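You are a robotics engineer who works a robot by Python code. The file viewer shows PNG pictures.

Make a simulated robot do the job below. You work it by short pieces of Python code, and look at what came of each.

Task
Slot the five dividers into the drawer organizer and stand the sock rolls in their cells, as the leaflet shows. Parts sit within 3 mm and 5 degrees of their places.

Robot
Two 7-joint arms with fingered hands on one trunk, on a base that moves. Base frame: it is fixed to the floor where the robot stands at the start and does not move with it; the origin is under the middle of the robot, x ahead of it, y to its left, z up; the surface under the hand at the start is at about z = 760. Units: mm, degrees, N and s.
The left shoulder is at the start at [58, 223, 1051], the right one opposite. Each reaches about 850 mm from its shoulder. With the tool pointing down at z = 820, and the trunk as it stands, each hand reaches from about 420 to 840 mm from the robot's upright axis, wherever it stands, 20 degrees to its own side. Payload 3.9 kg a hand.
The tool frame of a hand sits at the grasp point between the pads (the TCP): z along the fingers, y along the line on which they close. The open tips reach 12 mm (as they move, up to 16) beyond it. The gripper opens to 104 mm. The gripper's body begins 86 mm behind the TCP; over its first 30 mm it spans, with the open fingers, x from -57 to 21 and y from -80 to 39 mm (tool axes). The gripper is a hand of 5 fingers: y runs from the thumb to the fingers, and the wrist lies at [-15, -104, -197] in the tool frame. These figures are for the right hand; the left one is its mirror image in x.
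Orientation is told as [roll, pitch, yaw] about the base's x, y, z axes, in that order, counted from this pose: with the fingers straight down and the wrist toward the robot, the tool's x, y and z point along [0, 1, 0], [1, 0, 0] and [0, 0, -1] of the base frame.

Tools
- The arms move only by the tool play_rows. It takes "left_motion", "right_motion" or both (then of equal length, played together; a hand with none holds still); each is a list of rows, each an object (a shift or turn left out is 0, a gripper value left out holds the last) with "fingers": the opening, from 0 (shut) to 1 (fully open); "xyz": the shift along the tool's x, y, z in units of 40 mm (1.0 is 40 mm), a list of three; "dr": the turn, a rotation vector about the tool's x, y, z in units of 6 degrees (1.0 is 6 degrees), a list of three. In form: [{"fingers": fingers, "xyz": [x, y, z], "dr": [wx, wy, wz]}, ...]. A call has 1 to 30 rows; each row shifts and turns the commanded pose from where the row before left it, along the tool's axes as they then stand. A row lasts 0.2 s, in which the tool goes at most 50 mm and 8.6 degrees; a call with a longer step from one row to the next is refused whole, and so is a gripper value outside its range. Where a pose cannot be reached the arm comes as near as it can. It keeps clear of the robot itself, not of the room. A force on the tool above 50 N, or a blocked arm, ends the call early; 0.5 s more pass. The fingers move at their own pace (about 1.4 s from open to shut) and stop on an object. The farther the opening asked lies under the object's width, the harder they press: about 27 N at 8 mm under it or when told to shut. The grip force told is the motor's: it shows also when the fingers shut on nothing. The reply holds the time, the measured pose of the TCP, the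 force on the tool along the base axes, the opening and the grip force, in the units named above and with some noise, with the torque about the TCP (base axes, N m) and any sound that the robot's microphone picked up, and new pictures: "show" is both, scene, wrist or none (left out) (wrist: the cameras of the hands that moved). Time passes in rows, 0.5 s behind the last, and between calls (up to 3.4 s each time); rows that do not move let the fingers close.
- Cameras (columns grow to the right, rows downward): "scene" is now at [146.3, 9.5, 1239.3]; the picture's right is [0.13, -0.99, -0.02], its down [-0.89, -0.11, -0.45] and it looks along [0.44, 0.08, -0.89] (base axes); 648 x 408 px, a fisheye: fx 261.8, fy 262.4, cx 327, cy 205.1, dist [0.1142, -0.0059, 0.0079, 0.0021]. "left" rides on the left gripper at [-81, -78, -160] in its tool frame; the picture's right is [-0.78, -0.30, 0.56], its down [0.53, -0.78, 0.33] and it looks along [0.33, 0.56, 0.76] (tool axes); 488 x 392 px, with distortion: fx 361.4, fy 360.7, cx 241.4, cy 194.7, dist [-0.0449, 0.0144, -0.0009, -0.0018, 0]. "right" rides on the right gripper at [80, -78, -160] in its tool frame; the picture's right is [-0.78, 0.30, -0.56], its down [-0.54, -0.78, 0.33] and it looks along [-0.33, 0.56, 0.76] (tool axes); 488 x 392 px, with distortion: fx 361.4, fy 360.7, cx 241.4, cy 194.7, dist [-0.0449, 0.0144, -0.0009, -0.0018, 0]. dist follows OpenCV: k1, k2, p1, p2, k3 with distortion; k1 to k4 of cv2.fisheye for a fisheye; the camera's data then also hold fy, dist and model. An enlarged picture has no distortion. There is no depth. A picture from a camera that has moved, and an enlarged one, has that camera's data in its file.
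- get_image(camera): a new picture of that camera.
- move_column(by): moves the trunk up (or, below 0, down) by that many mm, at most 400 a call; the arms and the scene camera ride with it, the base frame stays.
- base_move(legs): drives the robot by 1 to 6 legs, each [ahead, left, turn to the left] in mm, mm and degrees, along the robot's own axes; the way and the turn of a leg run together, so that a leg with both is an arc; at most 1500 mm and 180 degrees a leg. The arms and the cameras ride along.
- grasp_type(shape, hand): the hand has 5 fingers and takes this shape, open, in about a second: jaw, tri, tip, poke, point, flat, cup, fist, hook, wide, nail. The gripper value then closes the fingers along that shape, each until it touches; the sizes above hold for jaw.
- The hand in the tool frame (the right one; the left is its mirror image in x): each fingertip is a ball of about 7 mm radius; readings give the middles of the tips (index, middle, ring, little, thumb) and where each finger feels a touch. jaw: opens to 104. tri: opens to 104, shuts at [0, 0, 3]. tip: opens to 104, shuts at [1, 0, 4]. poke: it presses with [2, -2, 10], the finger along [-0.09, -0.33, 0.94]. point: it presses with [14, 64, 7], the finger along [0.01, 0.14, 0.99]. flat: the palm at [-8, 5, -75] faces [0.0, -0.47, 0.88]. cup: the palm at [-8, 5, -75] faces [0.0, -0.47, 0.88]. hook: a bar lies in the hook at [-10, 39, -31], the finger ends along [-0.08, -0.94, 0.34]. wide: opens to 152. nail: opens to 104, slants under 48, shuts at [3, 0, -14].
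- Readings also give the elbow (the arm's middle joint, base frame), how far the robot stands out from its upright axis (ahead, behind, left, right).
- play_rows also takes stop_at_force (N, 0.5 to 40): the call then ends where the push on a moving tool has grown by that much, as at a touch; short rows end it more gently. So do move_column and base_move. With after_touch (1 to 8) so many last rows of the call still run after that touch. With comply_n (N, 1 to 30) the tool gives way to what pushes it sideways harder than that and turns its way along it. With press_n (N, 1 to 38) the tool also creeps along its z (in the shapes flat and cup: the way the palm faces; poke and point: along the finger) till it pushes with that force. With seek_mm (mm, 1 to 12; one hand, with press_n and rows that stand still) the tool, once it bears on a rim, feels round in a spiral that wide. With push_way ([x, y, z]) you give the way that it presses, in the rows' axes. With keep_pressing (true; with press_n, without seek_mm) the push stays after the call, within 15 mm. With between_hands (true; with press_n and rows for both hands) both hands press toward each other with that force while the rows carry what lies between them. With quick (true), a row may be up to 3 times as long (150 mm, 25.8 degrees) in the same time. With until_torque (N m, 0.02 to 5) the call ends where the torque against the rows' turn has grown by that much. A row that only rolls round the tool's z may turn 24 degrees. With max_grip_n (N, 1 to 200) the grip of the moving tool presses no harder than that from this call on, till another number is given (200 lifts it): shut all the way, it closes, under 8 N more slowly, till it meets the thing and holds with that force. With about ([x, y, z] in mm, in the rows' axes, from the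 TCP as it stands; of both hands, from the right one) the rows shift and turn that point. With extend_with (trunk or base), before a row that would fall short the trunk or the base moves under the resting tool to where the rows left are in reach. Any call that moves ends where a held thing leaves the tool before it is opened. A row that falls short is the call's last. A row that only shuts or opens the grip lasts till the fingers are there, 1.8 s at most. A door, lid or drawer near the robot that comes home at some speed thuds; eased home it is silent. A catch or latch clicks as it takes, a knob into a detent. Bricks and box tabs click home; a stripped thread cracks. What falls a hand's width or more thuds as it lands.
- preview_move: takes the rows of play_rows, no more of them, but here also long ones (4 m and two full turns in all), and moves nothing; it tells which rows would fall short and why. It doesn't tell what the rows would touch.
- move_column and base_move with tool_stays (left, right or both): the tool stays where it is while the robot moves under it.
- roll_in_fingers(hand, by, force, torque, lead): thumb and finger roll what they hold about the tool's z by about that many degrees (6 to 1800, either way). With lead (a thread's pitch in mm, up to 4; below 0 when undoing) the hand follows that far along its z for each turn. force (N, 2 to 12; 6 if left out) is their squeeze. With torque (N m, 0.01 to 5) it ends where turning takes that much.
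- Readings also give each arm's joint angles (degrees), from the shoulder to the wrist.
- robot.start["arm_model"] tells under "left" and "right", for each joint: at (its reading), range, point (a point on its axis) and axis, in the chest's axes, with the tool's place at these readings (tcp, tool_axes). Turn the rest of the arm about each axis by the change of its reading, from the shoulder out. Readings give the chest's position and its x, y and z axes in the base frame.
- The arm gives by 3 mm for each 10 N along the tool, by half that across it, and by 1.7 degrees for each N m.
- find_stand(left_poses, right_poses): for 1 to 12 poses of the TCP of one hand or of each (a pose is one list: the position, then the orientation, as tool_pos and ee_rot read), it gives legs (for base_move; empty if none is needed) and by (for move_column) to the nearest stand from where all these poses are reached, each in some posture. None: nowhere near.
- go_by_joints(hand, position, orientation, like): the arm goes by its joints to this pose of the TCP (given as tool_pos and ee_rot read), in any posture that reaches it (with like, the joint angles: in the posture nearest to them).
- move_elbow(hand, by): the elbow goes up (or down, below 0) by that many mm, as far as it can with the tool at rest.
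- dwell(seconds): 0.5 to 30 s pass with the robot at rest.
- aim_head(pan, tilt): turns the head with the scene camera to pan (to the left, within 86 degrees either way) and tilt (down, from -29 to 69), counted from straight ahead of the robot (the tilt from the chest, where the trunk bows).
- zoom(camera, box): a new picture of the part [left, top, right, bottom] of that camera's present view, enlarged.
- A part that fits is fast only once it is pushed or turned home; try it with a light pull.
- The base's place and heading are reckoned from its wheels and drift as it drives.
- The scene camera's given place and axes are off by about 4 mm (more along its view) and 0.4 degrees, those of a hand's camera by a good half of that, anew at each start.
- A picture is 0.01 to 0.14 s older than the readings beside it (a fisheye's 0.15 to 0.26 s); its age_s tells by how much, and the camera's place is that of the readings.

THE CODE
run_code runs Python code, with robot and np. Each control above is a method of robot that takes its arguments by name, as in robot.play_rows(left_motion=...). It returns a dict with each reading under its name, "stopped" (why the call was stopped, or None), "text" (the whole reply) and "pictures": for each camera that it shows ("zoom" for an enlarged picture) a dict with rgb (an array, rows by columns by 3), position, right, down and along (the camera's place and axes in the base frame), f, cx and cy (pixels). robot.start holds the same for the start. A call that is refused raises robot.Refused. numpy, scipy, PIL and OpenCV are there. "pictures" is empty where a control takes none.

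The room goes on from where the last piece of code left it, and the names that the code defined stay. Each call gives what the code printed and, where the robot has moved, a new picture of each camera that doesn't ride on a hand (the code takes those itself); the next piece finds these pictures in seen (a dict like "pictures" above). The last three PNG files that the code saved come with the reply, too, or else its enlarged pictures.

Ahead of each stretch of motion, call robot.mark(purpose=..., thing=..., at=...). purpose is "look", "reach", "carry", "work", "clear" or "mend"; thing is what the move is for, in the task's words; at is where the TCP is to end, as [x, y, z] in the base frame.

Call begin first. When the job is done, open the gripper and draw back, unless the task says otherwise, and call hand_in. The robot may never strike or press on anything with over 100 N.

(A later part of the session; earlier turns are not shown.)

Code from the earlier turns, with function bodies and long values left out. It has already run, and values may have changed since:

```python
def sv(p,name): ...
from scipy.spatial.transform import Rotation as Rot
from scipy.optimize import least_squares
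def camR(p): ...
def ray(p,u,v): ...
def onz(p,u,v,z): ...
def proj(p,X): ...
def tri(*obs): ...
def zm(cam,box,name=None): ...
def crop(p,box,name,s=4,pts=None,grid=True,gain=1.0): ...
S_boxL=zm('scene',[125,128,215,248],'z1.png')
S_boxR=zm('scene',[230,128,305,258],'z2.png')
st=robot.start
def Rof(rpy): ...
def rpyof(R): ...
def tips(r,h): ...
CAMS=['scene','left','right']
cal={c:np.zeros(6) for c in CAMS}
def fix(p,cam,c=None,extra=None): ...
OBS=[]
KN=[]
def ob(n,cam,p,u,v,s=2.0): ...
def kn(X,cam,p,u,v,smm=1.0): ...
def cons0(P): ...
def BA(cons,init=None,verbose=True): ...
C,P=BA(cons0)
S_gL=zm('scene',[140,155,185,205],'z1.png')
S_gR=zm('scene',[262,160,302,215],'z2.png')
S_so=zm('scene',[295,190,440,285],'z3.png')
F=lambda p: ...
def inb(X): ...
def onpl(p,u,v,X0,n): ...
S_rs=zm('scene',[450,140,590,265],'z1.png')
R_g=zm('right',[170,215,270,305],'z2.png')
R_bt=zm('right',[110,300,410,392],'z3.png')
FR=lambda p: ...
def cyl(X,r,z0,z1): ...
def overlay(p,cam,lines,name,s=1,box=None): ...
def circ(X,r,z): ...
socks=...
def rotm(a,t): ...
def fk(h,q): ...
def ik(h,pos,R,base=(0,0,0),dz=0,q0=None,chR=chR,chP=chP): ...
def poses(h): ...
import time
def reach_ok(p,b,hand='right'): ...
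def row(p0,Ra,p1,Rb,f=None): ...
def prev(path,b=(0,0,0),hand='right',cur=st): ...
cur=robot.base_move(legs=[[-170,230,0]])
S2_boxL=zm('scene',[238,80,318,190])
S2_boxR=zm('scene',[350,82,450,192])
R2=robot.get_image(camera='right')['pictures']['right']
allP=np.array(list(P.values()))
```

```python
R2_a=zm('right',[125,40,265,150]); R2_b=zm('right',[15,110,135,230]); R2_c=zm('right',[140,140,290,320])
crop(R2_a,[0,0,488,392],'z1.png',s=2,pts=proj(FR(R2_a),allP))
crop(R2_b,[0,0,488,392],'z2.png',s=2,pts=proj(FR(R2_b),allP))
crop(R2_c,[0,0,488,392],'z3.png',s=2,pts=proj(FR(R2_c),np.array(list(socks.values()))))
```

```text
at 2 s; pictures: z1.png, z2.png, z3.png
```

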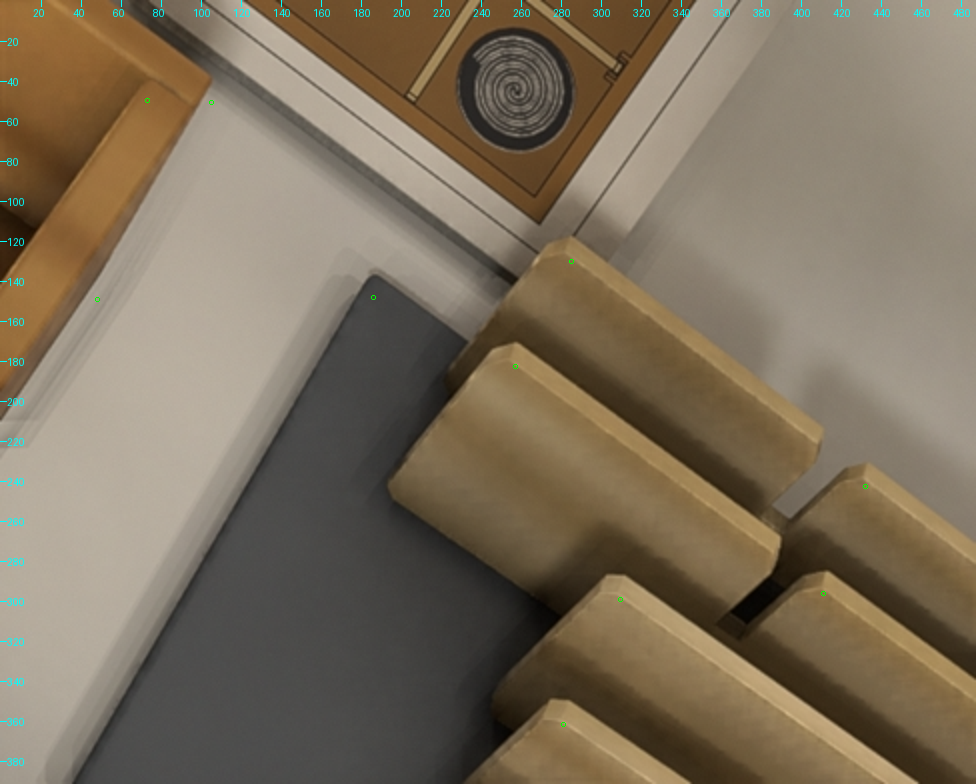

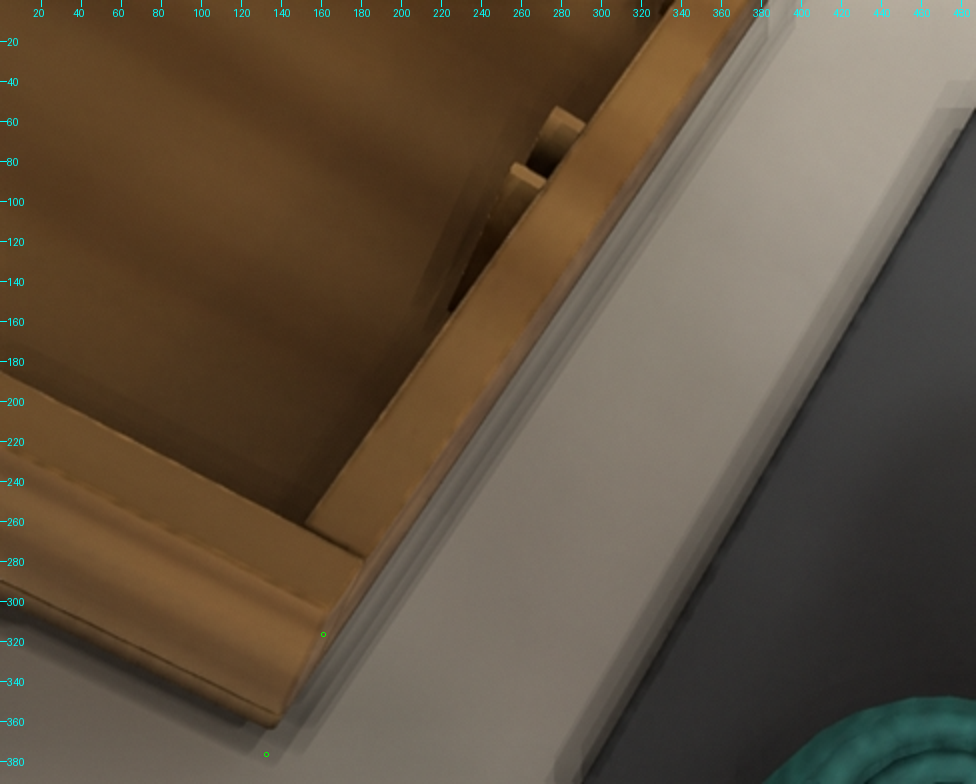

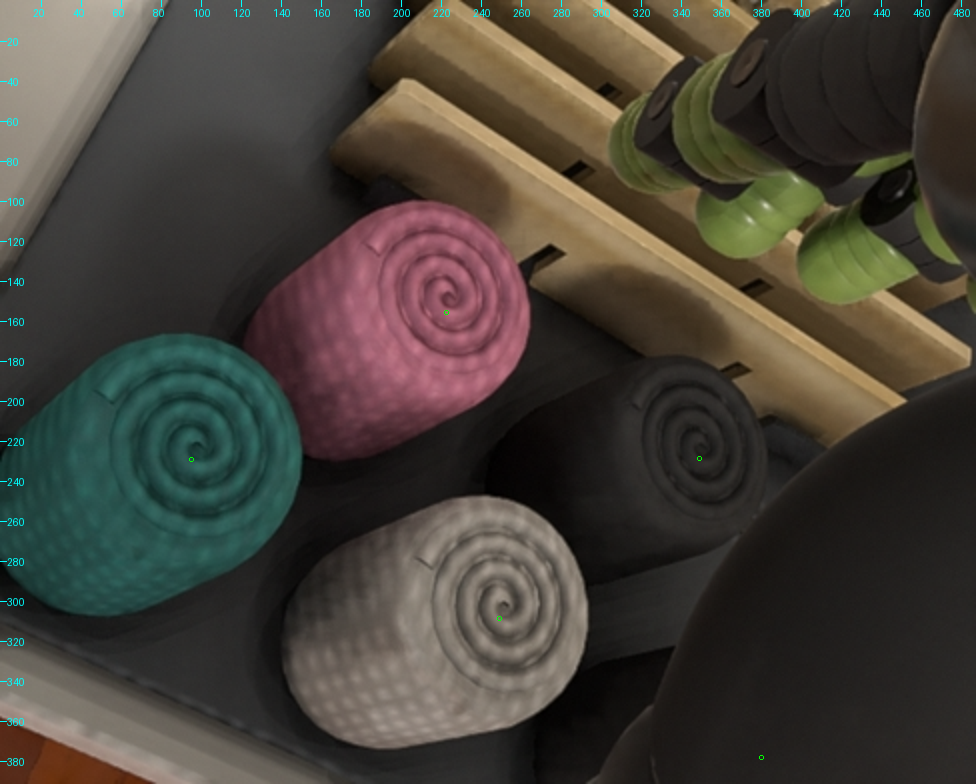

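```python
S2_d=zm('scene',[385,85,450,140]); S2_so=zm('scene',[415,130,580,210]);S2_n=zm('scene',[370,120,420,192])
crop(S2_d,[0,0,648,648],'z1.png',s=1,pts=proj(F(S2_d),allP),grid=False)
crop(S2_so,[0,0,648,648],'z2.png',s=1,pts=proj(F(S2_so),np.array(list(socks.values()))),grid=False)
crop(S2_n,[0,0,648,648],'z3.png',s=1,pts=proj(F(S2_n),allP),grid=False)
```

```text
at 2 s; pictures: z1.png, z2.png, z3.png
```

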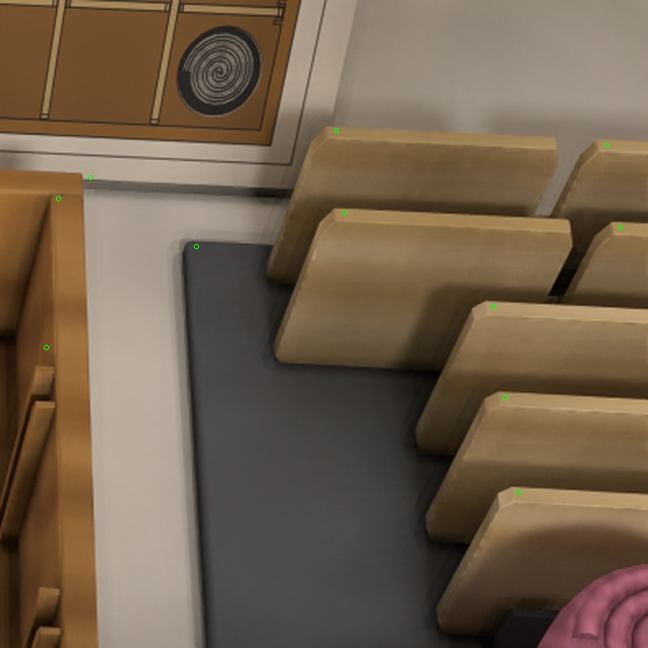

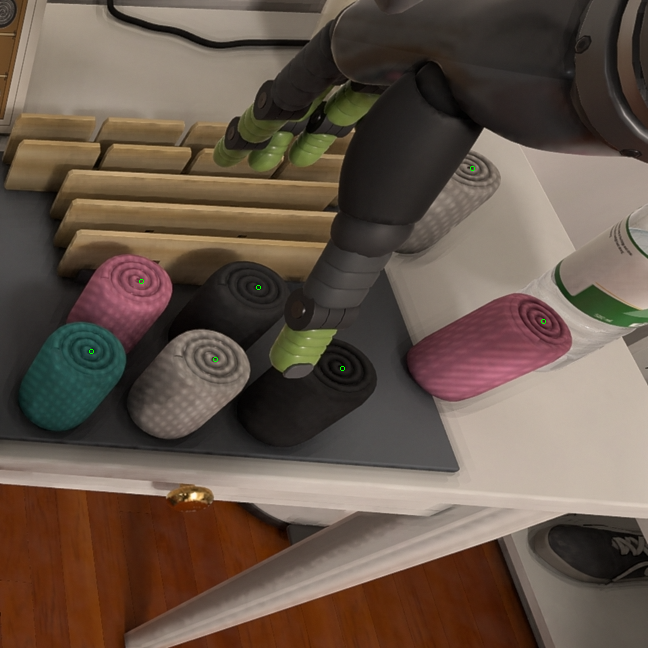

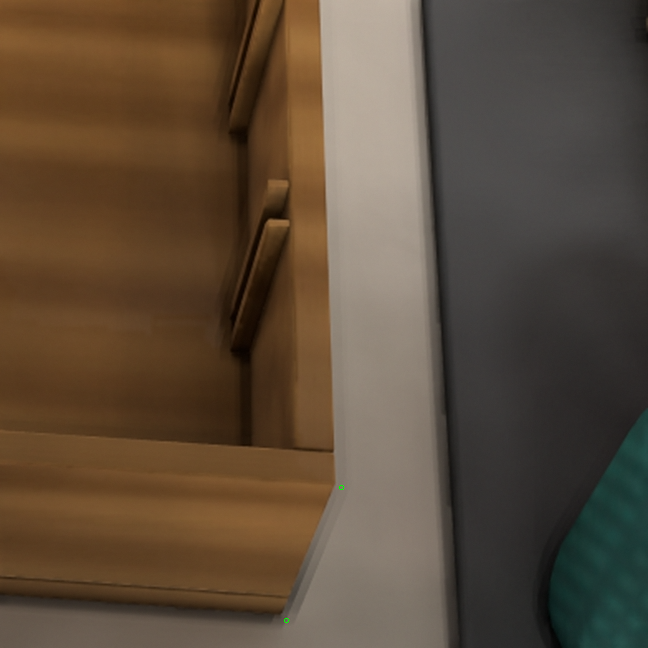

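```python
for o in OBS: o[2]['_e']=0
for o in KN: o[2]['_e']=0
S_so['_e']=0;S_rs['_e']=0;R_g['_e']=0;S_gL['_e']=0;S_gR['_e']=0;R_bt['_e']=0
for n,uv in [('boxFR',(105,38)),('boxFRi',(74.5,39)),('matFL',(186,135)),('L2l',(285,117)),('L1l',(257,170)),('L2s1r',(432,231)),('L1s1r',(412,285)),('S3l',(310,287)),('S2l',(281,349))]: ob(n,'right',R2_a,*uv)
for n,uv in [('boxNR',(163,303)),('boxNRb',(136,364)),('boxNRi',(152,261)),('gRn1',(277.5,52)),('gRn0',(257,80))]: ob(n,'right',R2_b,*uv)
ob('S1l','right',R2_c,205,38.5,1.5)
for n,uv in [('pinkA',(224,148.5)),('teal',(98,222)),('blackA',(351,222)),('greyA',(251,303))]: ob(n,'right',R2_c,*uv)
for n,uv in [('pinkA',(228,202)),('blackA',(430,217)),('teal',(110,343)),('greyA',(323,361)),('blackB',(541,383))]: ob(n,'scene',S_so,*uv)
ob('pinkB','scene',S_rs,165,410);ob('greyB','scene',S_rs,116,196);ob('greyB','right',R_g,301,177,3)
for n,uv in [('pinkA',(139,278)),('blackA',(256,284)),('teal',(89,348)),('greyA',(212,356)),('blackB',(340,366)),('pinkB',(539,318)),('greyB',(469,164))]: ob(n,'scene',S2_so,*uv,1.5)
for n,uv in [('boxFR',(82,174)),('boxFRi',(51,194)),('matFL',(186,240)),('L2l',(329,126)),('L1l',(337,208)),('L2s1r',(599,141)),('L1s1r',(613,222)),('S3l',(486,301)),('S2l',(498,391)),('S1l',(511,487)),('gRf1',(37,366)),('gRf0',(35,401))]: ob(n,'scene',S2_d,*uv)
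for n,uv in [('boxNR',(334,483)),('boxNRb',(282,615)),('boxNRi',(295,448)),('gRn1',(269,180)),('gRn0',(269,220))]: ob(n,'scene',S2_n,*uv)
for n,uv in [('boxFL',(276,62)),('boxNL',(152,497)),('boxNLb',(197,585)),('boxFLi',(290,76)),('boxNLi',(180,479)),('gLf1',(273,182)),('gLf0',(268,203)),('gLn1',(235,319)),('gLn0',(229,342))]: ob(n,'scene',S2_boxL,*uv)
for n,uv in [('gRf1',(292,121)),('gRf0',(281,170)),('gRn1',(224,427)),('gRn0',(212,481))]: ob(n,'scene',S_gR,*uv)
for n,uv in [('gLf1',(303,125)),('gLf0',(281,170)),('gLn1',(158,413)),('gLn0',(131,464))]: ob(n,'scene',S_gL,*uv,3)
ob('boxFLi','scene',S_boxL,339,76);ob('boxNLi','scene',S_boxL,122,506);ob('boxNRi','scene',S_boxR,324,546)
from scipy.sparse import lil_matrix
def gkey(cam,p): return (cam,)+tuple(np.round(np.array(p['position'])/3).astype(int))
drift=np.zeros(3)
def fix2(p,cam,c,dr,ex_):
    q=fix(p,cam,c,ex_)
    if p.get('_e',1)==0:
        Rz=rotm([0,0,1],np.radians(dr[2]));c0=np.array([380,100,0.])
        q['position']=Rz@(q['position']-c0)+c0+[dr[0],dr[1],0]
        for k in ('right','down','along'): q[k]=Rz@q[k]
    return q
def BA2(cons,verbose=True,show=None):
    names=sorted({o[0] for o in OBS}); groups=[];gi={}
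    for o in [(o[1],o[2]) for o in OBS+KN]:
        for j,(cam,pos) in enumerate(groups):
            if cam==o[0] and np.linalg.norm(pos-o[1]['position'])<1.0: gi[id(o[1])]=j;break
        else: groups.append((o[0],np.array(o[1]['position'])));gi[id(o[1])]=len(groups)-1
    X0=[]
    for n in names:
        o=[o for o in OBS if o[0]==n][0]; X0.append(P[n] if n in P else onz(fix(o[2],o[1]),o[3],o[4],820))
    ng=len(groups);k0=21+6*ng
    x0=np.concatenate([np.concatenate([cal[c] for c in CAMS]),drift,np.zeros(6*ng),np.ravel(X0)])
    pri={'scene':np.array([4,4,6,.4,.4,.4]),'left':np.array([2.5,2.5,3.5,.25,.25,.25]),'right':np.array([2.5,2.5,3.5,.25,.25,.25])}
    byp={}
    for n,cam,p,u,v,s in OBS: byp.setdefault(id(p),[cam,p,[],[]])[2].append((names.index(n),u,v,s))
    for X,cam,p,u,v,s in KN: byp.setdefault(id(p),[cam,p,[],[]])[3].append((*X,u,v,s))
    lab=[]
    for cam,p,a,b in byp.values():
        lab+=[(names[i[0]],cam) for i in a for _ in (0,1)]+[('tip',cam)]*(2*len(b))
    def res(x):
        C={c:x[6*i:6*i+6] for i,c in enumerate(CAMS)};XX=x[k0:].reshape(-1,3);P_=dict(zip(names,XX));E=x[21:k0].reshape(-1,6)
        r=[]
        for cam,p,a,b in byp.values():
            q=fix2(p,cam,C[cam],x[18:21],E[gi[id(p)]])
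            if a:
                a=np.array(a);r.append(((proj(q,XX[a[:,0].astype(int)])-a[:,1:3])/a[:,3:4]).ravel())
            if b:
                b=np.array(b);dep=(b[:,:3]-q['position'])@q['along'];r.append(((proj(q,b[:,:3])-b[:,3:5])*(dep/p['f']/b[:,5])[:,None]).ravel())
        for c in CAMS: r.append(C[c]/pri[c])
        r.append(x[18:21]/[10,10,1]);r.append((E/[.3,.3,.3,.05,.05,.05]).ravel());r.append(cons(P_))
        return np.concatenate(r)
    s=least_squares(res,x0,loss='soft_l1',max_nfev=25);x=s.x
    C={c:x[6*i:6*i+6] for i,c in enumerate(CAMS)};P_=dict(zip(names,x[k0:].reshape(-1,3)))
    if verbose:
        print('cost',s.cost,'drift',x[18:21].round(2));[print(c,C[c].round(2)) for c in CAMS];[print(n,P_[n].round(1)) for n in names if show is None or n in show]
        rr=res(x);print([(lab[i],round(rr[i],1)) for i in range(len(lab)) if abs(rr[i])>1.5]);print(x[21:k0].reshape(-1,6).round(2))
    return C,P_,x[18:21]
def cons1(P):
    r=cons0(P)
    m=P['boxFR'][2]
    r+=[(P[n][2]-m)/0.3 for n in ['boxFLi','boxNLi','boxNRi']]
    g=['gRf1','gRf0','gRn1','gRn0','gLf1','gLf0','gLn1','gLn0'];m=np.mean([P[n][2] for n in g]);r+=[(P[n][2]-m)/0.3 for n in g]
    return np.array(r)
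t0=time.time();C,P2,dr=BA2(cons1);print(time.time()-t0)
```

```text
cost 27.08260950481772 drift [1.41 1.67 0.25]
scene [ 4.07  2.31 -5.67 -0.38  0.29  0.39]
left [-1.23  2.73  1.   -0.16 -0.13  0.33]
right [-0.82  2.56 -2.25 -0.11  0.02  0.29]
L1br [ 495.6 -215.5  766.7]
L1l [490.8  67.3 819.7]
L1r [ 497.5 -211.3  819.8]
L1s1r [492.3  -5.  819.8]
L1s3r [ 495.9 -150.5  819.8]
L2l [522.6  68.2 819.8]
L2r [ 529.2 -210.1  819.8]
L2s1r [523.6  -4.1 819.8]
L2s3r [ 527.7 -149.6  819.8]
S1br [ 398.9 -181.5  765.4]
S1l [395.8  28.9 819.8]
S1r [ 401.2 -178.4  819.8]
S2l [427.6  29.8 819.8]
S2r [ 433.1 -177.4  819.8]
S3l [459.5  30.5 819.8]
S3r [ 465.  -176.4  819.8]
blackA [334.6 -77.1 842. ]
blackB [ 272.4 -118.7  841.2]
boxFL [486.2 439.9 822. ]
boxFLi [478.4 431.5 821.9]
boxFR [494.6 135.3 822. ]
boxFRb [494.5 135.3 762.7]
boxFRi [485.5 143.4 822. ]
boxNL [255.4 433.5 822. ]
boxNLb [255.4 433.5 762.7]
boxNLi [264.6 424.9 821.9]
boxNR [263.8 128.9 822. ]
boxNRb [263.9 128.8 762.7]
boxNRi [272.5 137.5 821.9]
gLf0 [402.8 424.1 822.7]
gLf1 [414.8 424.7 822.7]
gLn0 [329.9 422.5 822.7]
gLn1 [341.8 422.7 822.6]
gRf0 [409.7 146.7 822.6]
gRf1 [421.9 146.7 822.7]
gRn0 [337.  144.5 822.6]
gRn1 [349.  144.8 822.7]
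greyA [271.  -38.8 840.9]
greyB [ 473.5 -261.7  837. ]
matFL [534.   93.2 769. ]
matFR [ 542.2 -234.5  769. ]
pinkA [331.3   2.4 842.3]
pinkB [ 331.7 -266.1  834.3]
teal [268.3  41.  841.6]
[(('S1br', 'scene'), np.float64(1.7)), (('boxNLb', 'scene'), np.float64(-1.6)), (('greyB', 'scene'), np.float64(2.0))]
[[-0.12 -0.04 -0.11 -0.02  0.04 -0.01]
 [ 0.13  0.01  0.08  0.01 -0.05  0.  ]
 [-0.01  0.03 -0.01  0.01  0.   -0.  ]
 [-0.18 -0.01 -0.09 -0.    0.05 -0.01]
 [ 0.1   0.02  0.12  0.01 -0.03  0.01]]
26.139193058013916
at 2 s; pictures: none, as the robot has not moved
```

```python
cal.update(C);P=P2;drift=dr
bc=(P['boxFL']+P['boxFR']+P['boxNL']+P['boxNR'])/4
byaw=1.55;ex=np.array([np.cos(np.radians(byaw)),np.sin(np.radians(byaw)),0]);ey=np.array([-ex[1],ex[0],0]);ez=np.array([0,0,1.])
def B(x,y,z): return np.array([bc[0],bc[1],0])+ex*x+ey*y+ez*z
def pose(h='right'): return np.array(cur[h+'_tool_pos'],float),Rof(cur[h+'_ee_rot'])
from scipy.spatial.transform import Slerp
from scipy.interpolate import PchipInterpolator
def path_rows(p0,R0_,wps,step=35,rstep=6.5,n=None,f0=None,ease=True,smooth=True):
    # wps: list of (pos,R,finger or None); returns rows along a smooth path
    ps=[np.array(p0,float)]+[np.array(w[0],float) for w in wps];Rs=[R0_]+[w[1] for w in wps]
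    fs=[f0]+[w[2] if len(w)>2 else None for w in wps]
    for i in range(1,len(fs)):
        if fs[i] is None: fs[i]=fs[i-1]
    T=[0]
    for i in range(1,len(ps)):
        T.append(T[-1]+max(np.linalg.norm(ps[i]-ps[i-1])/step,np.degrees(Rot.from_matrix(Rs[i-1].T@Rs[i]).magnitude())/rstep,0.05))
    T=np.array(T);N=n or int(np.ceil(T[-1]*(1.2 if ease else 1)));N=max(N,1)
    s=np.arange(1,N+1)/N
    if ease and N>3:
        w=np.minimum(1,np.minimum(np.arange(N)+1,N-np.arange(N))/2.5);s=np.cumsum(w)/w.sum()
    tt=np.minimum(s*T[-1],T[-1])
    rv=np.array([Rot.from_matrix(R@Rs[0].T).as_rotvec() for R in Rs])
    if smooth and len(ps)>2: PP=PchipInterpolator(T,np.array(ps))(tt);RV=PchipInterpolator(T,rv)(tt)
    else: PP=np.stack([np.interp(tt,T,np.array(ps)[:,k]) for k in range(3)],1);RV=np.stack([np.interp(tt,T,rv[:,k]) for k in range(3)],1)
    RR=[Rot.from_rotvec(v).as_matrix()@Rs[0] for v in RV]
    rows=[];p,R=ps[0],Rs[0]
    for k in range(N):
        f=None
        if fs[-1] is not None:
            j=min(np.searchsorted(T,tt[k]-1e-9),len(T)-1);f=fs[max(j,1)]
        rows.append(row(p,R,PP[k],RR[k],f));p,R=PP[k],RR[k]
    return rows,PP
def brief(r,h='right'):
    print('stopped',r['stopped'],'| pos',r[h+'_tool_pos'],'rot',r[h+'_ee_rot'],'F',r[h+'_force'],'T',r[h+'_ft_torque'],'w',r[h+'_width'],'g',r[h+'_grasp_force'])
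    extra=[l for l in r['text'].split('\n') if not l.startswith(('left_','right_','t:','trunk','robot x','stands','chest','head'))]
    if extra: print(extra)
DIV={'L2':np.array([523.5,-71.0,819.8]),'L1':np.array([491.75,-72.05,819.8]),'S3':np.array([459.85,-73.0,819.8]),'S2':np.array([427.95,-73.85,819.8]),'S1':np.array([396.1,-74.8,819.8])}
robot.mark(purpose='reach',thing='far long divider',at=[522.7,-37,813])
cur=robot.grasp_type(shape='tri',hand='right');brief(cur);print(cur['right_fingertips'])
pL,RL=pose('left')
for tgt,y in [([350,600,1000],-75),([330,600,990],-60),([360,590,990],-85)]:
    rows,_=path_rows(pL,RL,[(tgt,Rof([0,0,y]))]);print(tgt,y,len(rows),robot.preview_move(left_motion=rows)['text'].split('\n')[0])
    R=Rof([0,0,y]);cp={'position':np.array(tgt)+R@[-81,-78,-160],'right':R@[-0.78,-0.30,0.56],'down':R@[0.53,-0.78,0.33],'along':R@[0.33,0.56,0.76],'f':361.4,'cx':241.4,'cy':194.7}
    print(cp['position'].round(),proj(cp,[B(36,143,822),B(-36,143,822),B(36,-143,822),B(-36,-143,822),B(107,72,822),B(-107,72,822),B(107,-72,822),B(-107,-72,822)]).round().tolist())
    print(ik('left',tgt,R,(-170,220,0))[3].round().tolist())
```

```text
stopped None | pos [226.4, 28.2, 992.8] rot [0.1, 0.1, -0.3] F [0.2, -0.6, 0.0] T [-0.02, 0.03, 0.03] w 102.3 g 0.0
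[[8.0, 57.6, 3.8], [-8.7, 59.3, 4.2], [-24.8, -7.1, -51.4], [-37.2, -9.0, -56.1], [0.0, -59.5, 1.6]]
[350, 600, 1000] -75 14 every row is in reach
[ 252.  654. 1160.] [[275.0, 160.0], [332.0, 135.0], [247.0, 7.0], [288.0, -21.0], [222.0, 136.0], [377.0, 58.0], [214.0, 62.0], [346.0, -21.0]]
[[-112.0, 373.0, 1050.0], [-112.0, 443.0, 1050.0], [-67.0, 530.0, 1060.0], [54.0, 723.0, 1091.0], [147.0, 731.0, 1125.0], [337.0, 705.0, 1197.0], [346.0, 673.0, 1153.0]]
[330, 600, 990] -60 12 every row is in reach
[ 221.  627. 1150.] [[290.0, 138.0], [352.0, 125.0], [302.0, -40.0], [353.0, -65.0], [245.0, 100.0], [423.0, 49.0], [255.0, 17.0], [415.0, -53.0]]
[[-112.0, 373.0, 1050.0], [-112.0, 443.0, 1050.0], [-71.0, 531.0, 1038.0], [40.0, 732.0, 1021.0], [125.0, 734.0, 1071.0], [291.0, 698.0, 1187.0], [307.0, 669.0, 1143.0]]
[360, 590, 990] -85 16 every row is in reach
[ 273.  661. 1150.] [[260.0, 177.0], [314.0, 144.0], [210.0, 36.0], [246.0, 6.0], [202.0, 162.0], [346.0, 64.0], [184.0, 92.0], [302.0, -1.0]]
[[-112.0, 373.0, 1050.0], [-112.0, 443.0, 1050.0], [-60.0, 525.0, 1062.0], [77.0, 707.0, 1097.0], [171.0, 717.0, 1126.0], [366.0, 695.0, 1187.0], [369.0, 662.0, 1143.0]]
at 3 s; pictures: scene
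```

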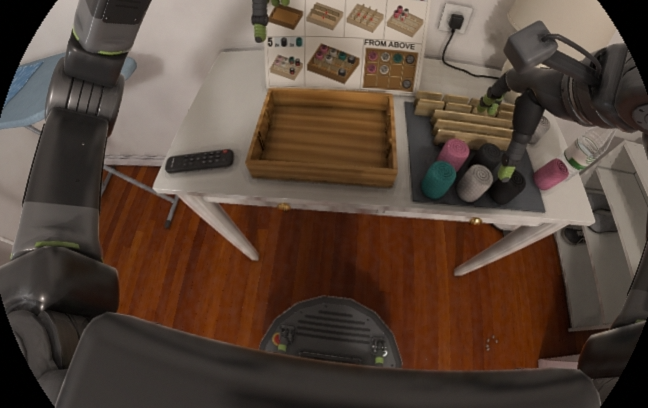

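```python
print(cur['robot x, y, heading'],cur['chest position'])
def campose(h,tgt,R):
    s=1 if h=='right' else -1
    return {'position':np.array(tgt)+R@[80*s,-78,-160],'right':R@[-0.78,0.30*s,-0.56*s],'down':R@[-0.535*s,-0.78,0.33],'along':R@[-0.33*s,0.56,0.76],'f':361.4,'cx':241.4,'cy':194.7}
for tgt,y,t,t2 in [([400,590,1000],-75,12,0),([400,590,1000],-75,12,6),([410,580,1000],-72,15,5),([400,590,1000],-70,12,8)]:
    R=Rof([0,0,y])@rotm([1,0,0],-np.radians(t))@rotm([0,1,0],np.radians(t2))
    rows,_=path_rows(pL,RL,[(tgt,R)]);print(tgt,y,t,t2,len(rows),robot.preview_move(left_motion=rows)['text'].split('\n')[0])
    cp=campose('left',tgt,R)
    print(cp['position'].round(),proj(cp,[B(36,143,822),B(-36,143,822),B(36,-143,822),B(-36,-143,822),B(107,72,822),B(-107,72,822),B(107,-72,822),B(-107,-72,822)]).round().tolist())
    print(ik('left',tgt,R,(-170,220,0))[3].round().tolist(), (np.array(tgt)+R@[0,68,4]).round())
```

```text
[-170.2, 219.9, -0.2] [-146.2, 217.0, 1056.1]
[400, 590, 1000] -75 12 0 14 every row is in reach
[ 294.  675. 1140.] [[342.0, 188.0], [408.0, 162.0], [313.0, 47.0], [356.0, 20.0], [283.0, 166.0], [459.0, 84.0], [278.0, 97.0], [419.0, 15.0]]
[[-112.0, 373.0, 1050.0], [-112.0, 443.0, 1050.0], [-55.0, 522.0, 1054.0], [94.0, 698.0, 1071.0], [185.0, 722.0, 1100.0], [377.0, 732.0, 1171.0], [388.0, 692.0, 1135.0]] [ 417.  525. 1010.]
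[400, 590, 1000] -75 12 6 14 every row is in reach
[ 279.  669. 1131.] [[357.0, 176.0], [425.0, 145.0], [325.0, 30.0], [368.0, -2.0], [298.0, 156.0], [478.0, 58.0], [291.0, 85.0], [434.0, -13.0]]
[[-112.0, 373.0, 1050.0], [-112.0, 443.0, 1050.0], [-60.0, 526.0, 1050.0], [77.0, 711.0, 1059.0], [168.0, 729.0, 1092.0], [357.0, 727.0, 1172.0], [373.0, 688.0, 1136.0]] [ 418.  525. 1010.]
[410, 580, 1000] -72 15 5 14 every row is in reach
[ 285.  660. 1127.] [[379.0, 189.0], [453.0, 161.0], [352.0, 36.0], [400.0, 5.0], [318.0, 164.0], [516.0, 72.0], [314.0, 91.0], [471.0, -4.0]]
[[-112.0, 373.0, 1050.0], [-112.0, 443.0, 1050.0], [-58.0, 525.0, 1046.0], [82.0, 708.0, 1047.0], [173.0, 726.0, 1081.0], [361.0, 724.0, 1164.0], [378.0, 684.0, 1130.0]] [ 431.  517. 1014.]
[400, 590, 1000] -70 12 8 13 every row is in reach
[ 268.  656. 1128.] [[375.0, 166.0], [448.0, 137.0], [351.0, 7.0], [399.0, -28.0], [316.0, 141.0], [514.0, 44.0], [312.0, 66.0], [472.0, -39.0]]
[[-112.0, 373.0, 1050.0], [-112.0, 443.0, 1050.0], [-64.0, 529.0, 1047.0], [62.0, 721.0, 1048.0], [153.0, 734.0, 1085.0], [339.0, 720.0, 1171.0], [359.0, 683.0, 1136.0]] [ 424.  527. 1010.]
at 3 s; pictures: scene
```

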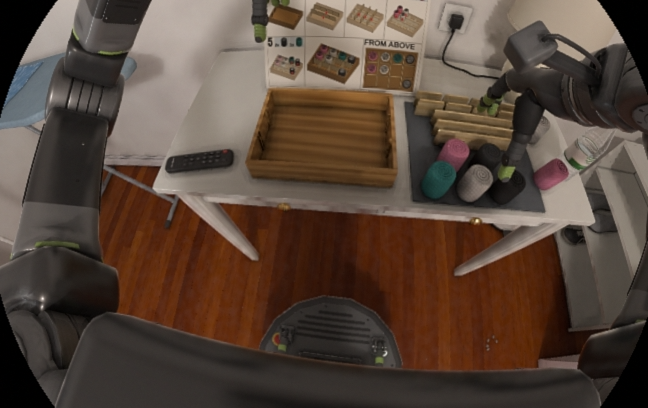

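```python
RLp=Rof([0,0,-76])@rotm([1,0,0],-np.radians(14))
pL,RL=pose('left');pR,RR=pose('right')
g=DIV['L2']+ey*34
Rg=Rof([0,0,1.4])
rl,_=path_rows(pL,RL,[([410,590,1000],RLp)],n=15)
rr,_=path_rows(pR,RR,[([g[0]-60,g[1]+10,900],Rg,0.17),([g[0],g[1],850],Rg,0.17)],n=15)
print(robot.preview_move(left_motion=rl,right_motion=rr)['text'])
robot.mark(purpose='reach',thing='far long divider',at=[float(g[0]),float(g[1]),813])
cur=robot.play_rows(left_motion=rl,right_motion=rr,show='wrist');brief(cur);brief(cur,'left');print(cur['right_fingertips'],cur['right_joint angles'],cur['right_elbow'],cur['chest position'])
sv(cur['pictures']['right'],'z1.png');sv(cur['pictures']['left'],'z2.png')
```

```text
every row is in reach
left fingertips at the last pose, as now bent (base frame): [[416.0, 534.0, 1012.0], [433.0, 537.0, 1012.0], [449.0, 541.0, 1016.0], [462.0, 552.0, 1033.0], [395.0, 646.0, 985.0]]
right fingertips at the last pose, as now bent (base frame): [[580.0, -27.0, 848.0], [581.0, -44.0, 847.0], [516.0, -62.0, 903.0], [514.0, -74.0, 907.0], [463.0, -38.0, 849.0]]
stopped None | pos [522.7, -37.5, 851.8] rot [-0.2, 0.1, 1.3] F [-0.4, -0.5, 0.2] T [0.02, 0.04, 0.0] w 17.6 g 0.1
["left joints allow a turn about the tool's z of: [20.0, -210.0]", "right joints allow a turn about the tool's z of: [90.0, -70.0]"]
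stopped None | pos [410.2, 592.9, 999.8] rot [-0.2, -14.1, -75.8] F [-0.8, 0.8, 0.4] T [-0.02, 0.02, -0.03] w 103.8 g 0.0
["left joints allow a turn about the tool's z of: [20.0, -210.0]", "right joints allow a turn about the tool's z of: [90.0, -70.0]"]
[[7.6, 17.1, 3.7], [-9.0, 16.2, 4.3], [-24.4, -6.5, -55.0], [-36.1, -8.1, -61.1], [-0.6, -17.0, 2.7]] [83.7, 37.4, -62.3, 73.9, 54.1, -71.0, 30.8] [149.9, -191.7, 987.7] [-146.7, 218.3, 1057.5]
at 7 s; pictures: scene, z1.png, z2.png
```

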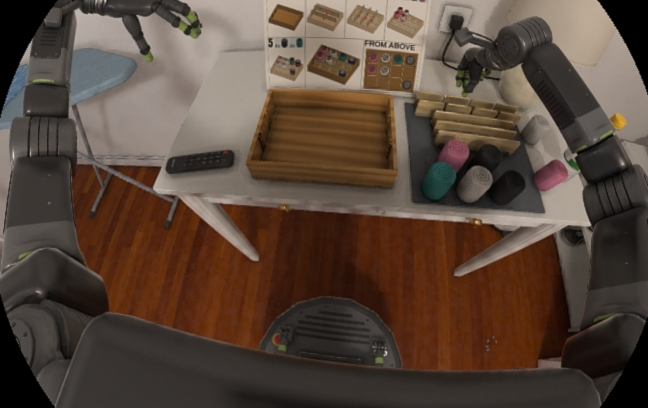

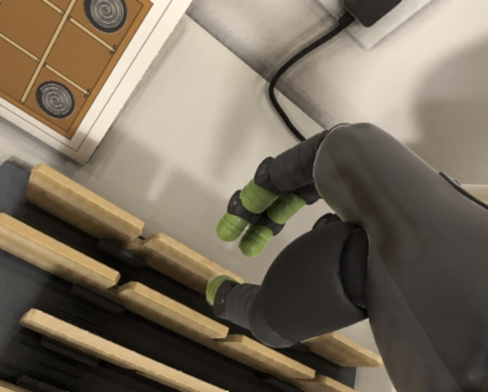

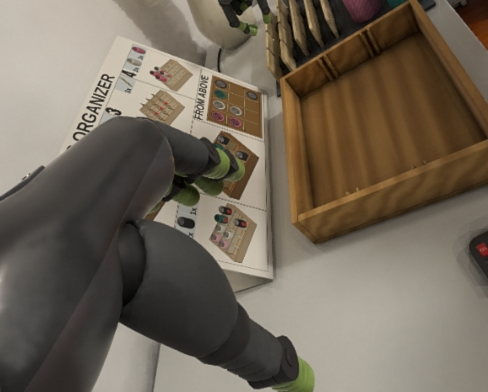

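```python
L3_h=zm('left',[225,0,325,80]);R3=cur['pictures']['right'];S3_h=zm('scene',[440,45,510,125])
FL=lambda p:fix(p,'left')
allP=np.array(list(P.values()))
crop(L3_h,[0,0,488,392],'z1.png',s=2,pts=proj(FL(L3_h),np.vstack([allP,tips(cur,'right')])))
crop(R3,[0,130,400,392],'z2.png',s=3,pts=proj(FR(R3),np.vstack([allP,tips(cur,'right')])))
crop(S3_h,[0,0,648,648],'z3.png',s=1,pts=proj(F(S3_h),np.vstack([allP,tips(cur,'right')])),grid=False)
```

```text
at 7 s; pictures: z1.png, z2.png, z3.png
```

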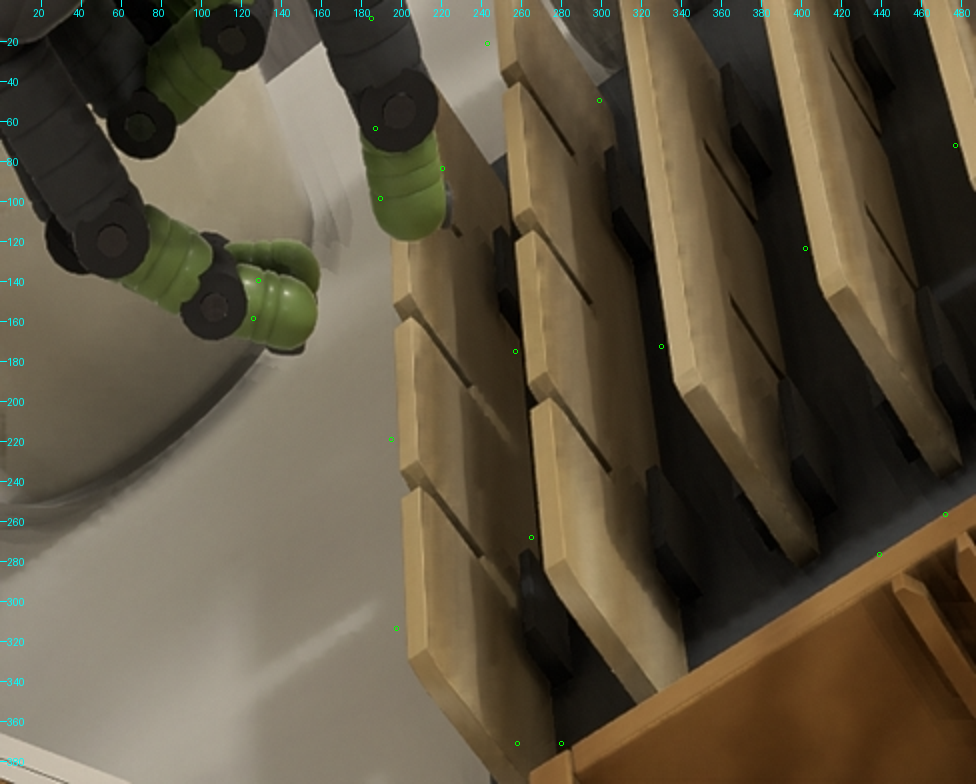

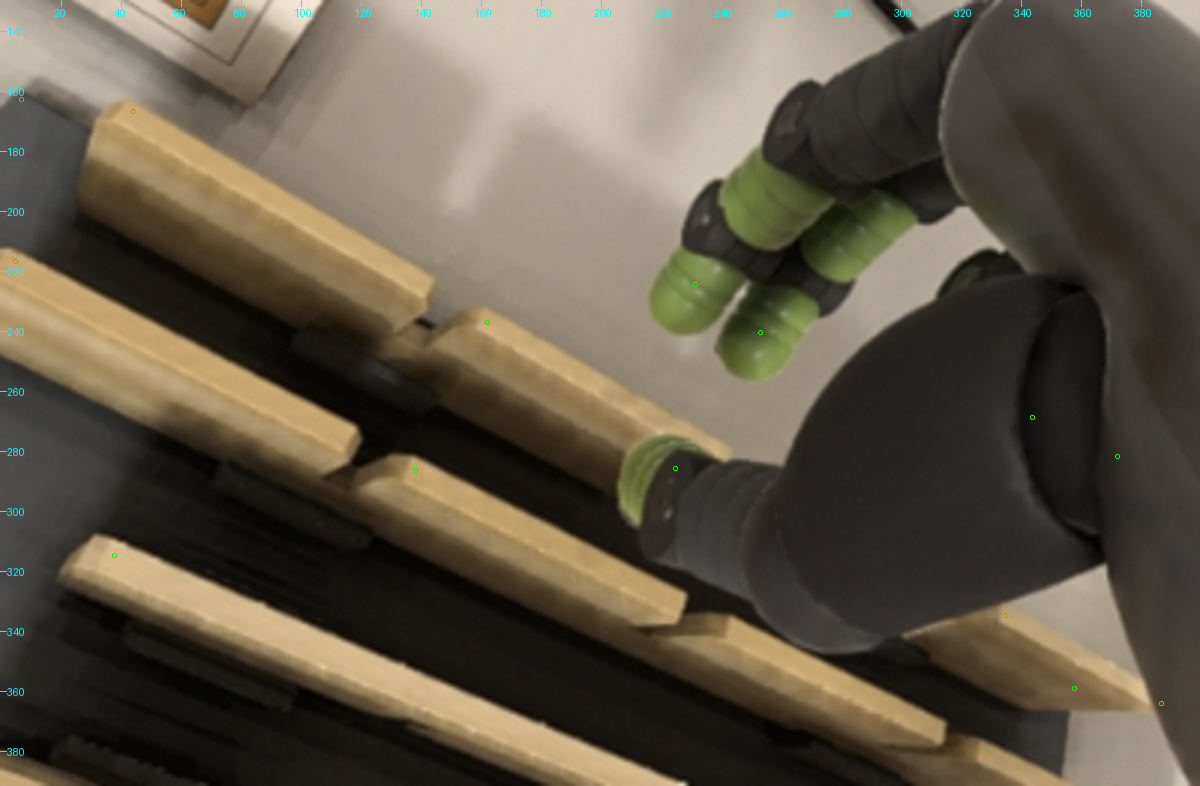

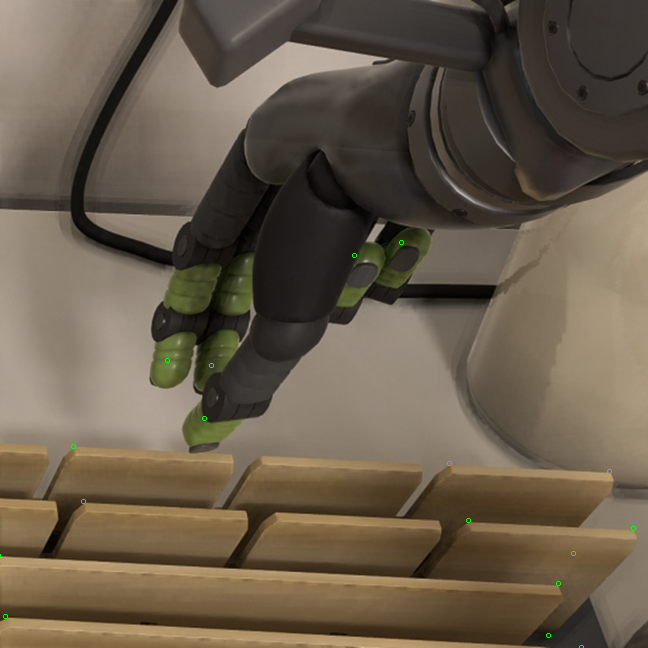

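```python
R3_a=zm('right',[0,150,200,330]);L3_a=zm('left',[270,0,430,110]);L3_b=zm('left',[285,140,488,250])
crop(R3_a,[0,0,488,392],'z1.png',s=2,pts=proj(FR(R3_a),allP))
crop(L3_a,[0,0,488,392],'z2.png',s=2,pts=proj(FL(L3_a),allP))
crop(L3_b,[0,0,488,392],'z3.png',s=2,pts=proj(FL(L3_b),allP))
for p in (R3,R3_a,L3_h,L3_a,L3_b,cur['pictures']['left']): print(p['position'],p['along'],p['f'])
```

```text
[ 442.9   41.8 1012.1] [ 0.5629 -0.3229 -0.7609] 361.4
[ 442.9   41.8 1012.1] [ 0.5629 -0.3229 -0.7609] 769.8
[ 304.4  683.4 1134.5] [ 0.4979 -0.6214 -0.6049] 1718.1
[ 304.4  683.4 1134.5] [ 0.4979 -0.6214 -0.6049] 1071.4
[ 304.4  683.4 1134.5] [ 0.4979 -0.6214 -0.6049] 844.6
[ 304.4  683.4 1134.5] [ 0.4979 -0.6214 -0.6049] 361.4
at 7 s; pictures: z1.png, z2.png, z3.png
```

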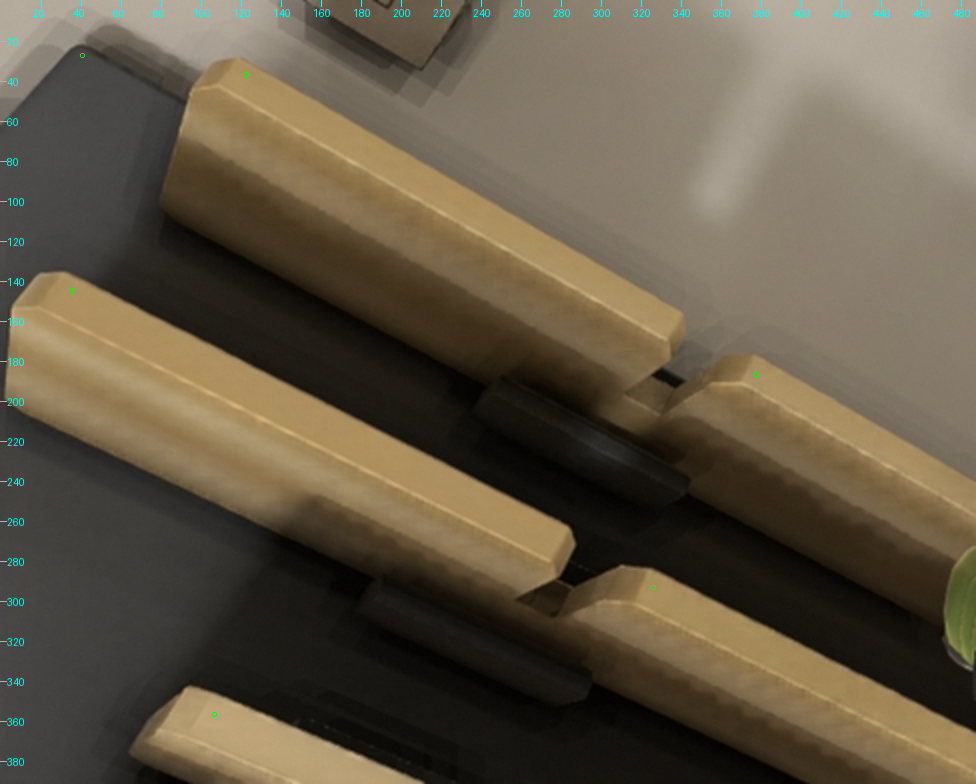

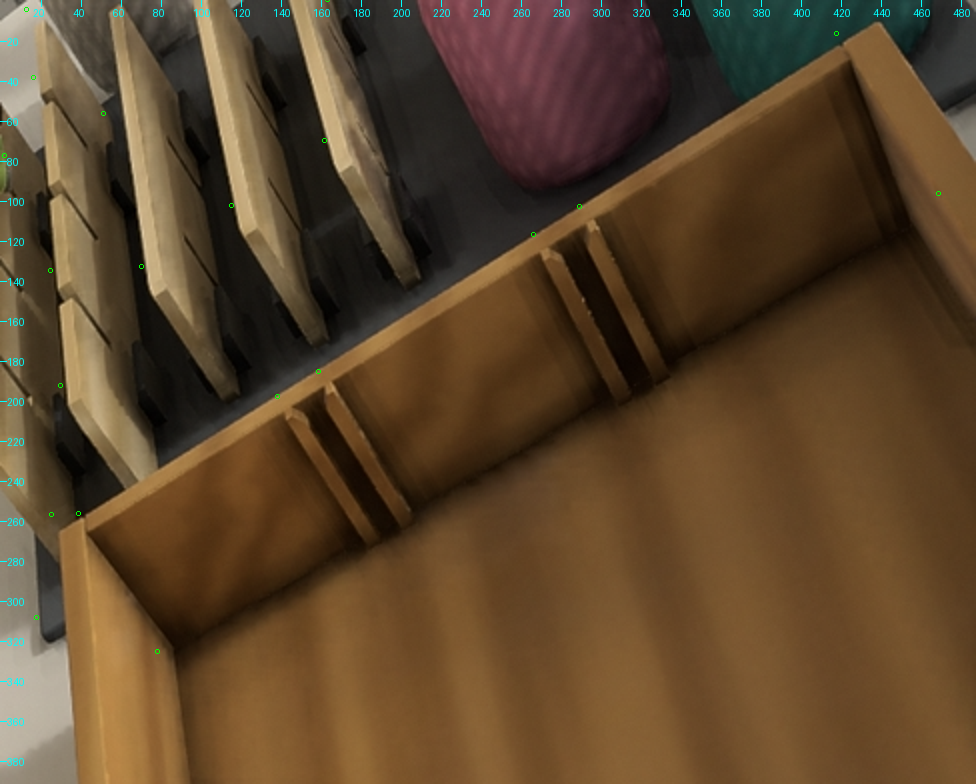

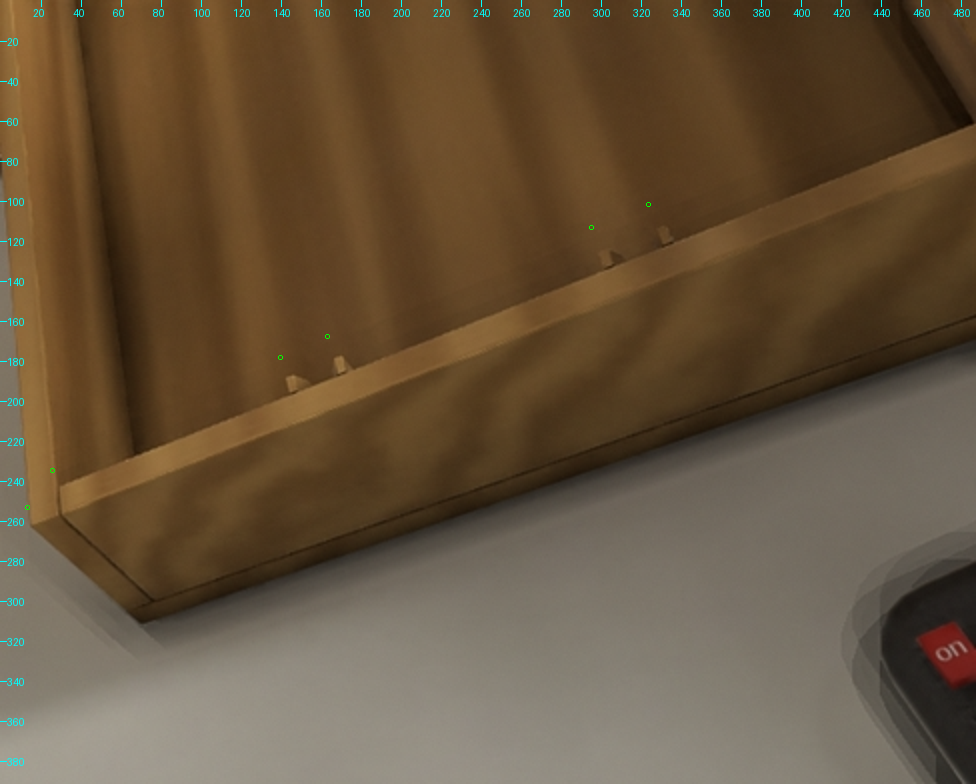

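```python
for n,uv in [('matFL',(39,21)),('L2l',(120,28)),('L1l',(33,135.5)),('L2s1r',(376,176.5)),('L1s1r',(324,283)),('S3l',(103,344))]: ob(n,'right',R3_a,*uv,1.5)
for n,uv in [('L2l',(204,324)),('L1l',(272.5,278)),('S3l',(336,190)),('S2l',(409,143)),('L2s1r',(200,234)),('L1s1r',(264,191))]: ob(n,'left',L3_h,*uv,2.5)
for n,uv in [('boxFR',(29,266)),('boxFRi',(43,265)),('boxNR',(438,10.5)),('boxNRi',(424,28)),('gRf1',(142,207)),('gRf0',(162,195)),('gRn1',(271,127)),('gRn0',(293,113)),('S1l',(167,83))]: ob(n,'left',L3_a,*uv,2)
for n,uv in [('boxFL',(14.5,262)),('boxFLi',(29,243)),('gLf1',(142,188)),('gLf0',(166,178)),('gLn1',(298,125)),('gLn0',(327,114))]: ob(n,'left',L3_b,*uv,1.5)
for n,uv in [('L2s1r',(76,449)),('L1s1r',(86,504)),('L2s3r',(451,466)),('L1s3r',(470,522)),('L2r',(611,473)),('L1r',(634,531)),('S3r',(559,586))]: ob(n,'scene',S3_h,*uv,2)
# fingertip balls of this state as free points
ob('t3i','left',L3_h,140,155,3);ob('t3i','right',R3,228,229.5,1);ob('t3i','scene',S3_h,169,370,3)
ob('t3m','left',L3_h,141,137,3);ob('t3m','right',R3,250.5,245,1);ob('t3m','scene',S3_h,212,374,4)
ob('t3t','left',L3_h,204,102,3);ob('t3t','right',R3,220,290,2);ob('t3t','scene',S3_h,205,428,4)
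KN_all=list(KN);KN[:]=[k[:5]+(k[5]*2.5,) for k in KN_all]
T3=tips(cur,'right')
t0=time.time();C,P2,dr=BA2(cons1,show=['L1l','L1r','L2l','L2r','S1l','boxFL','boxFR','boxNL','boxNR','boxNRb','t3i','t3m','t3t','gLf0','gRf0']);print(time.time()-t0);print(T3.round(1))
```

```text
cost 63.06738876058153 drift [2.85 1.23 0.22]
scene [ 5.61  2.72 -4.51 -0.42  0.2   0.21]
left [-2.27  2.86  2.07 -0.16 -0.09 -0.14]
right [ 0.5   3.56  1.01  0.03 -0.11  0.17]
L1l [494.2  66.6 815.4]
L1r [ 502.  -213.9  815.3]
L2l [526.4  67.6 815.4]
L2r [ 533.9 -212.8  815.3]
S1l [399.1  27.7 815.2]
boxFL [488.5 441.4 817.9]
boxFR [497.8 135.1 817.9]
boxNL [256.3 434.2 817.9]
boxNR [265.7 127.8 817.9]
boxNRb [265.7 127.8 758.4]
gLf0 [404.6 425.2 818.6]
gRf0 [412.4 146.2 818.6]
t3i [537.8 -28.5 841.4]
t3m [541.8 -51.9 838.7]
t3t [505.9 -40.8 843.5]
[(('S1br', 'scene'), np.float64(2.0)), (('boxNLb', 'scene'), np.float64(-1.6)), (('greyB', 'scene'), np.float64(1.8)), (('S2l', 'left'), np.float64(-1.6)), (('t3i', 'left'), np.float64(2.1)), (('t3i', 'left'), np.float64(4.8)), (('t3m', 'left'), np.float64(5.1)), (('t3t', 'left'), np.float64(1.7)), (('S1l', 'left'), np.float64(-1.5)), (('t3i', 'scene'), np.float64(-2.6)), (('t3i', 'scene'), np.float64(2.3)), (('t3m', 'scene'), np.float64(1.5)), (('t3m', 'scene'), np.float64(1.5)), (('t3i', 'right'), np.float64(-7.7))]
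[[-0.11 -0.12 -0.13 -0.04  0.04 -0.03]
 [ 0.23  0.03  0.02  0.01 -0.07 -0.01]
 [-0.07  0.08 -0.05  0.02  0.01  0.  ]
 [-0.22  0.2  -0.08  0.02  0.06  0.  ]
 [ 0.05  0.03  0.11  0.02 -0.01 -0.  ]
 [-0.01 -0.32  0.04 -0.03 -0.    0.  ]
 [-0.03 -0.07  0.06 -0.01  0.01  0.  ]
 [ 0.05  0.06  0.01  0.01 -0.01  0.02]]
32.555260181427
[[539.6 -29.5 848. ]
 [539.1 -46.1 847.5]
 [516.8 -61.8 906.9]
 [515.5 -73.6 913. ]
 [505.7 -38.5 849.1]]
at 7 s; pictures: none, as the robot has not moved
```

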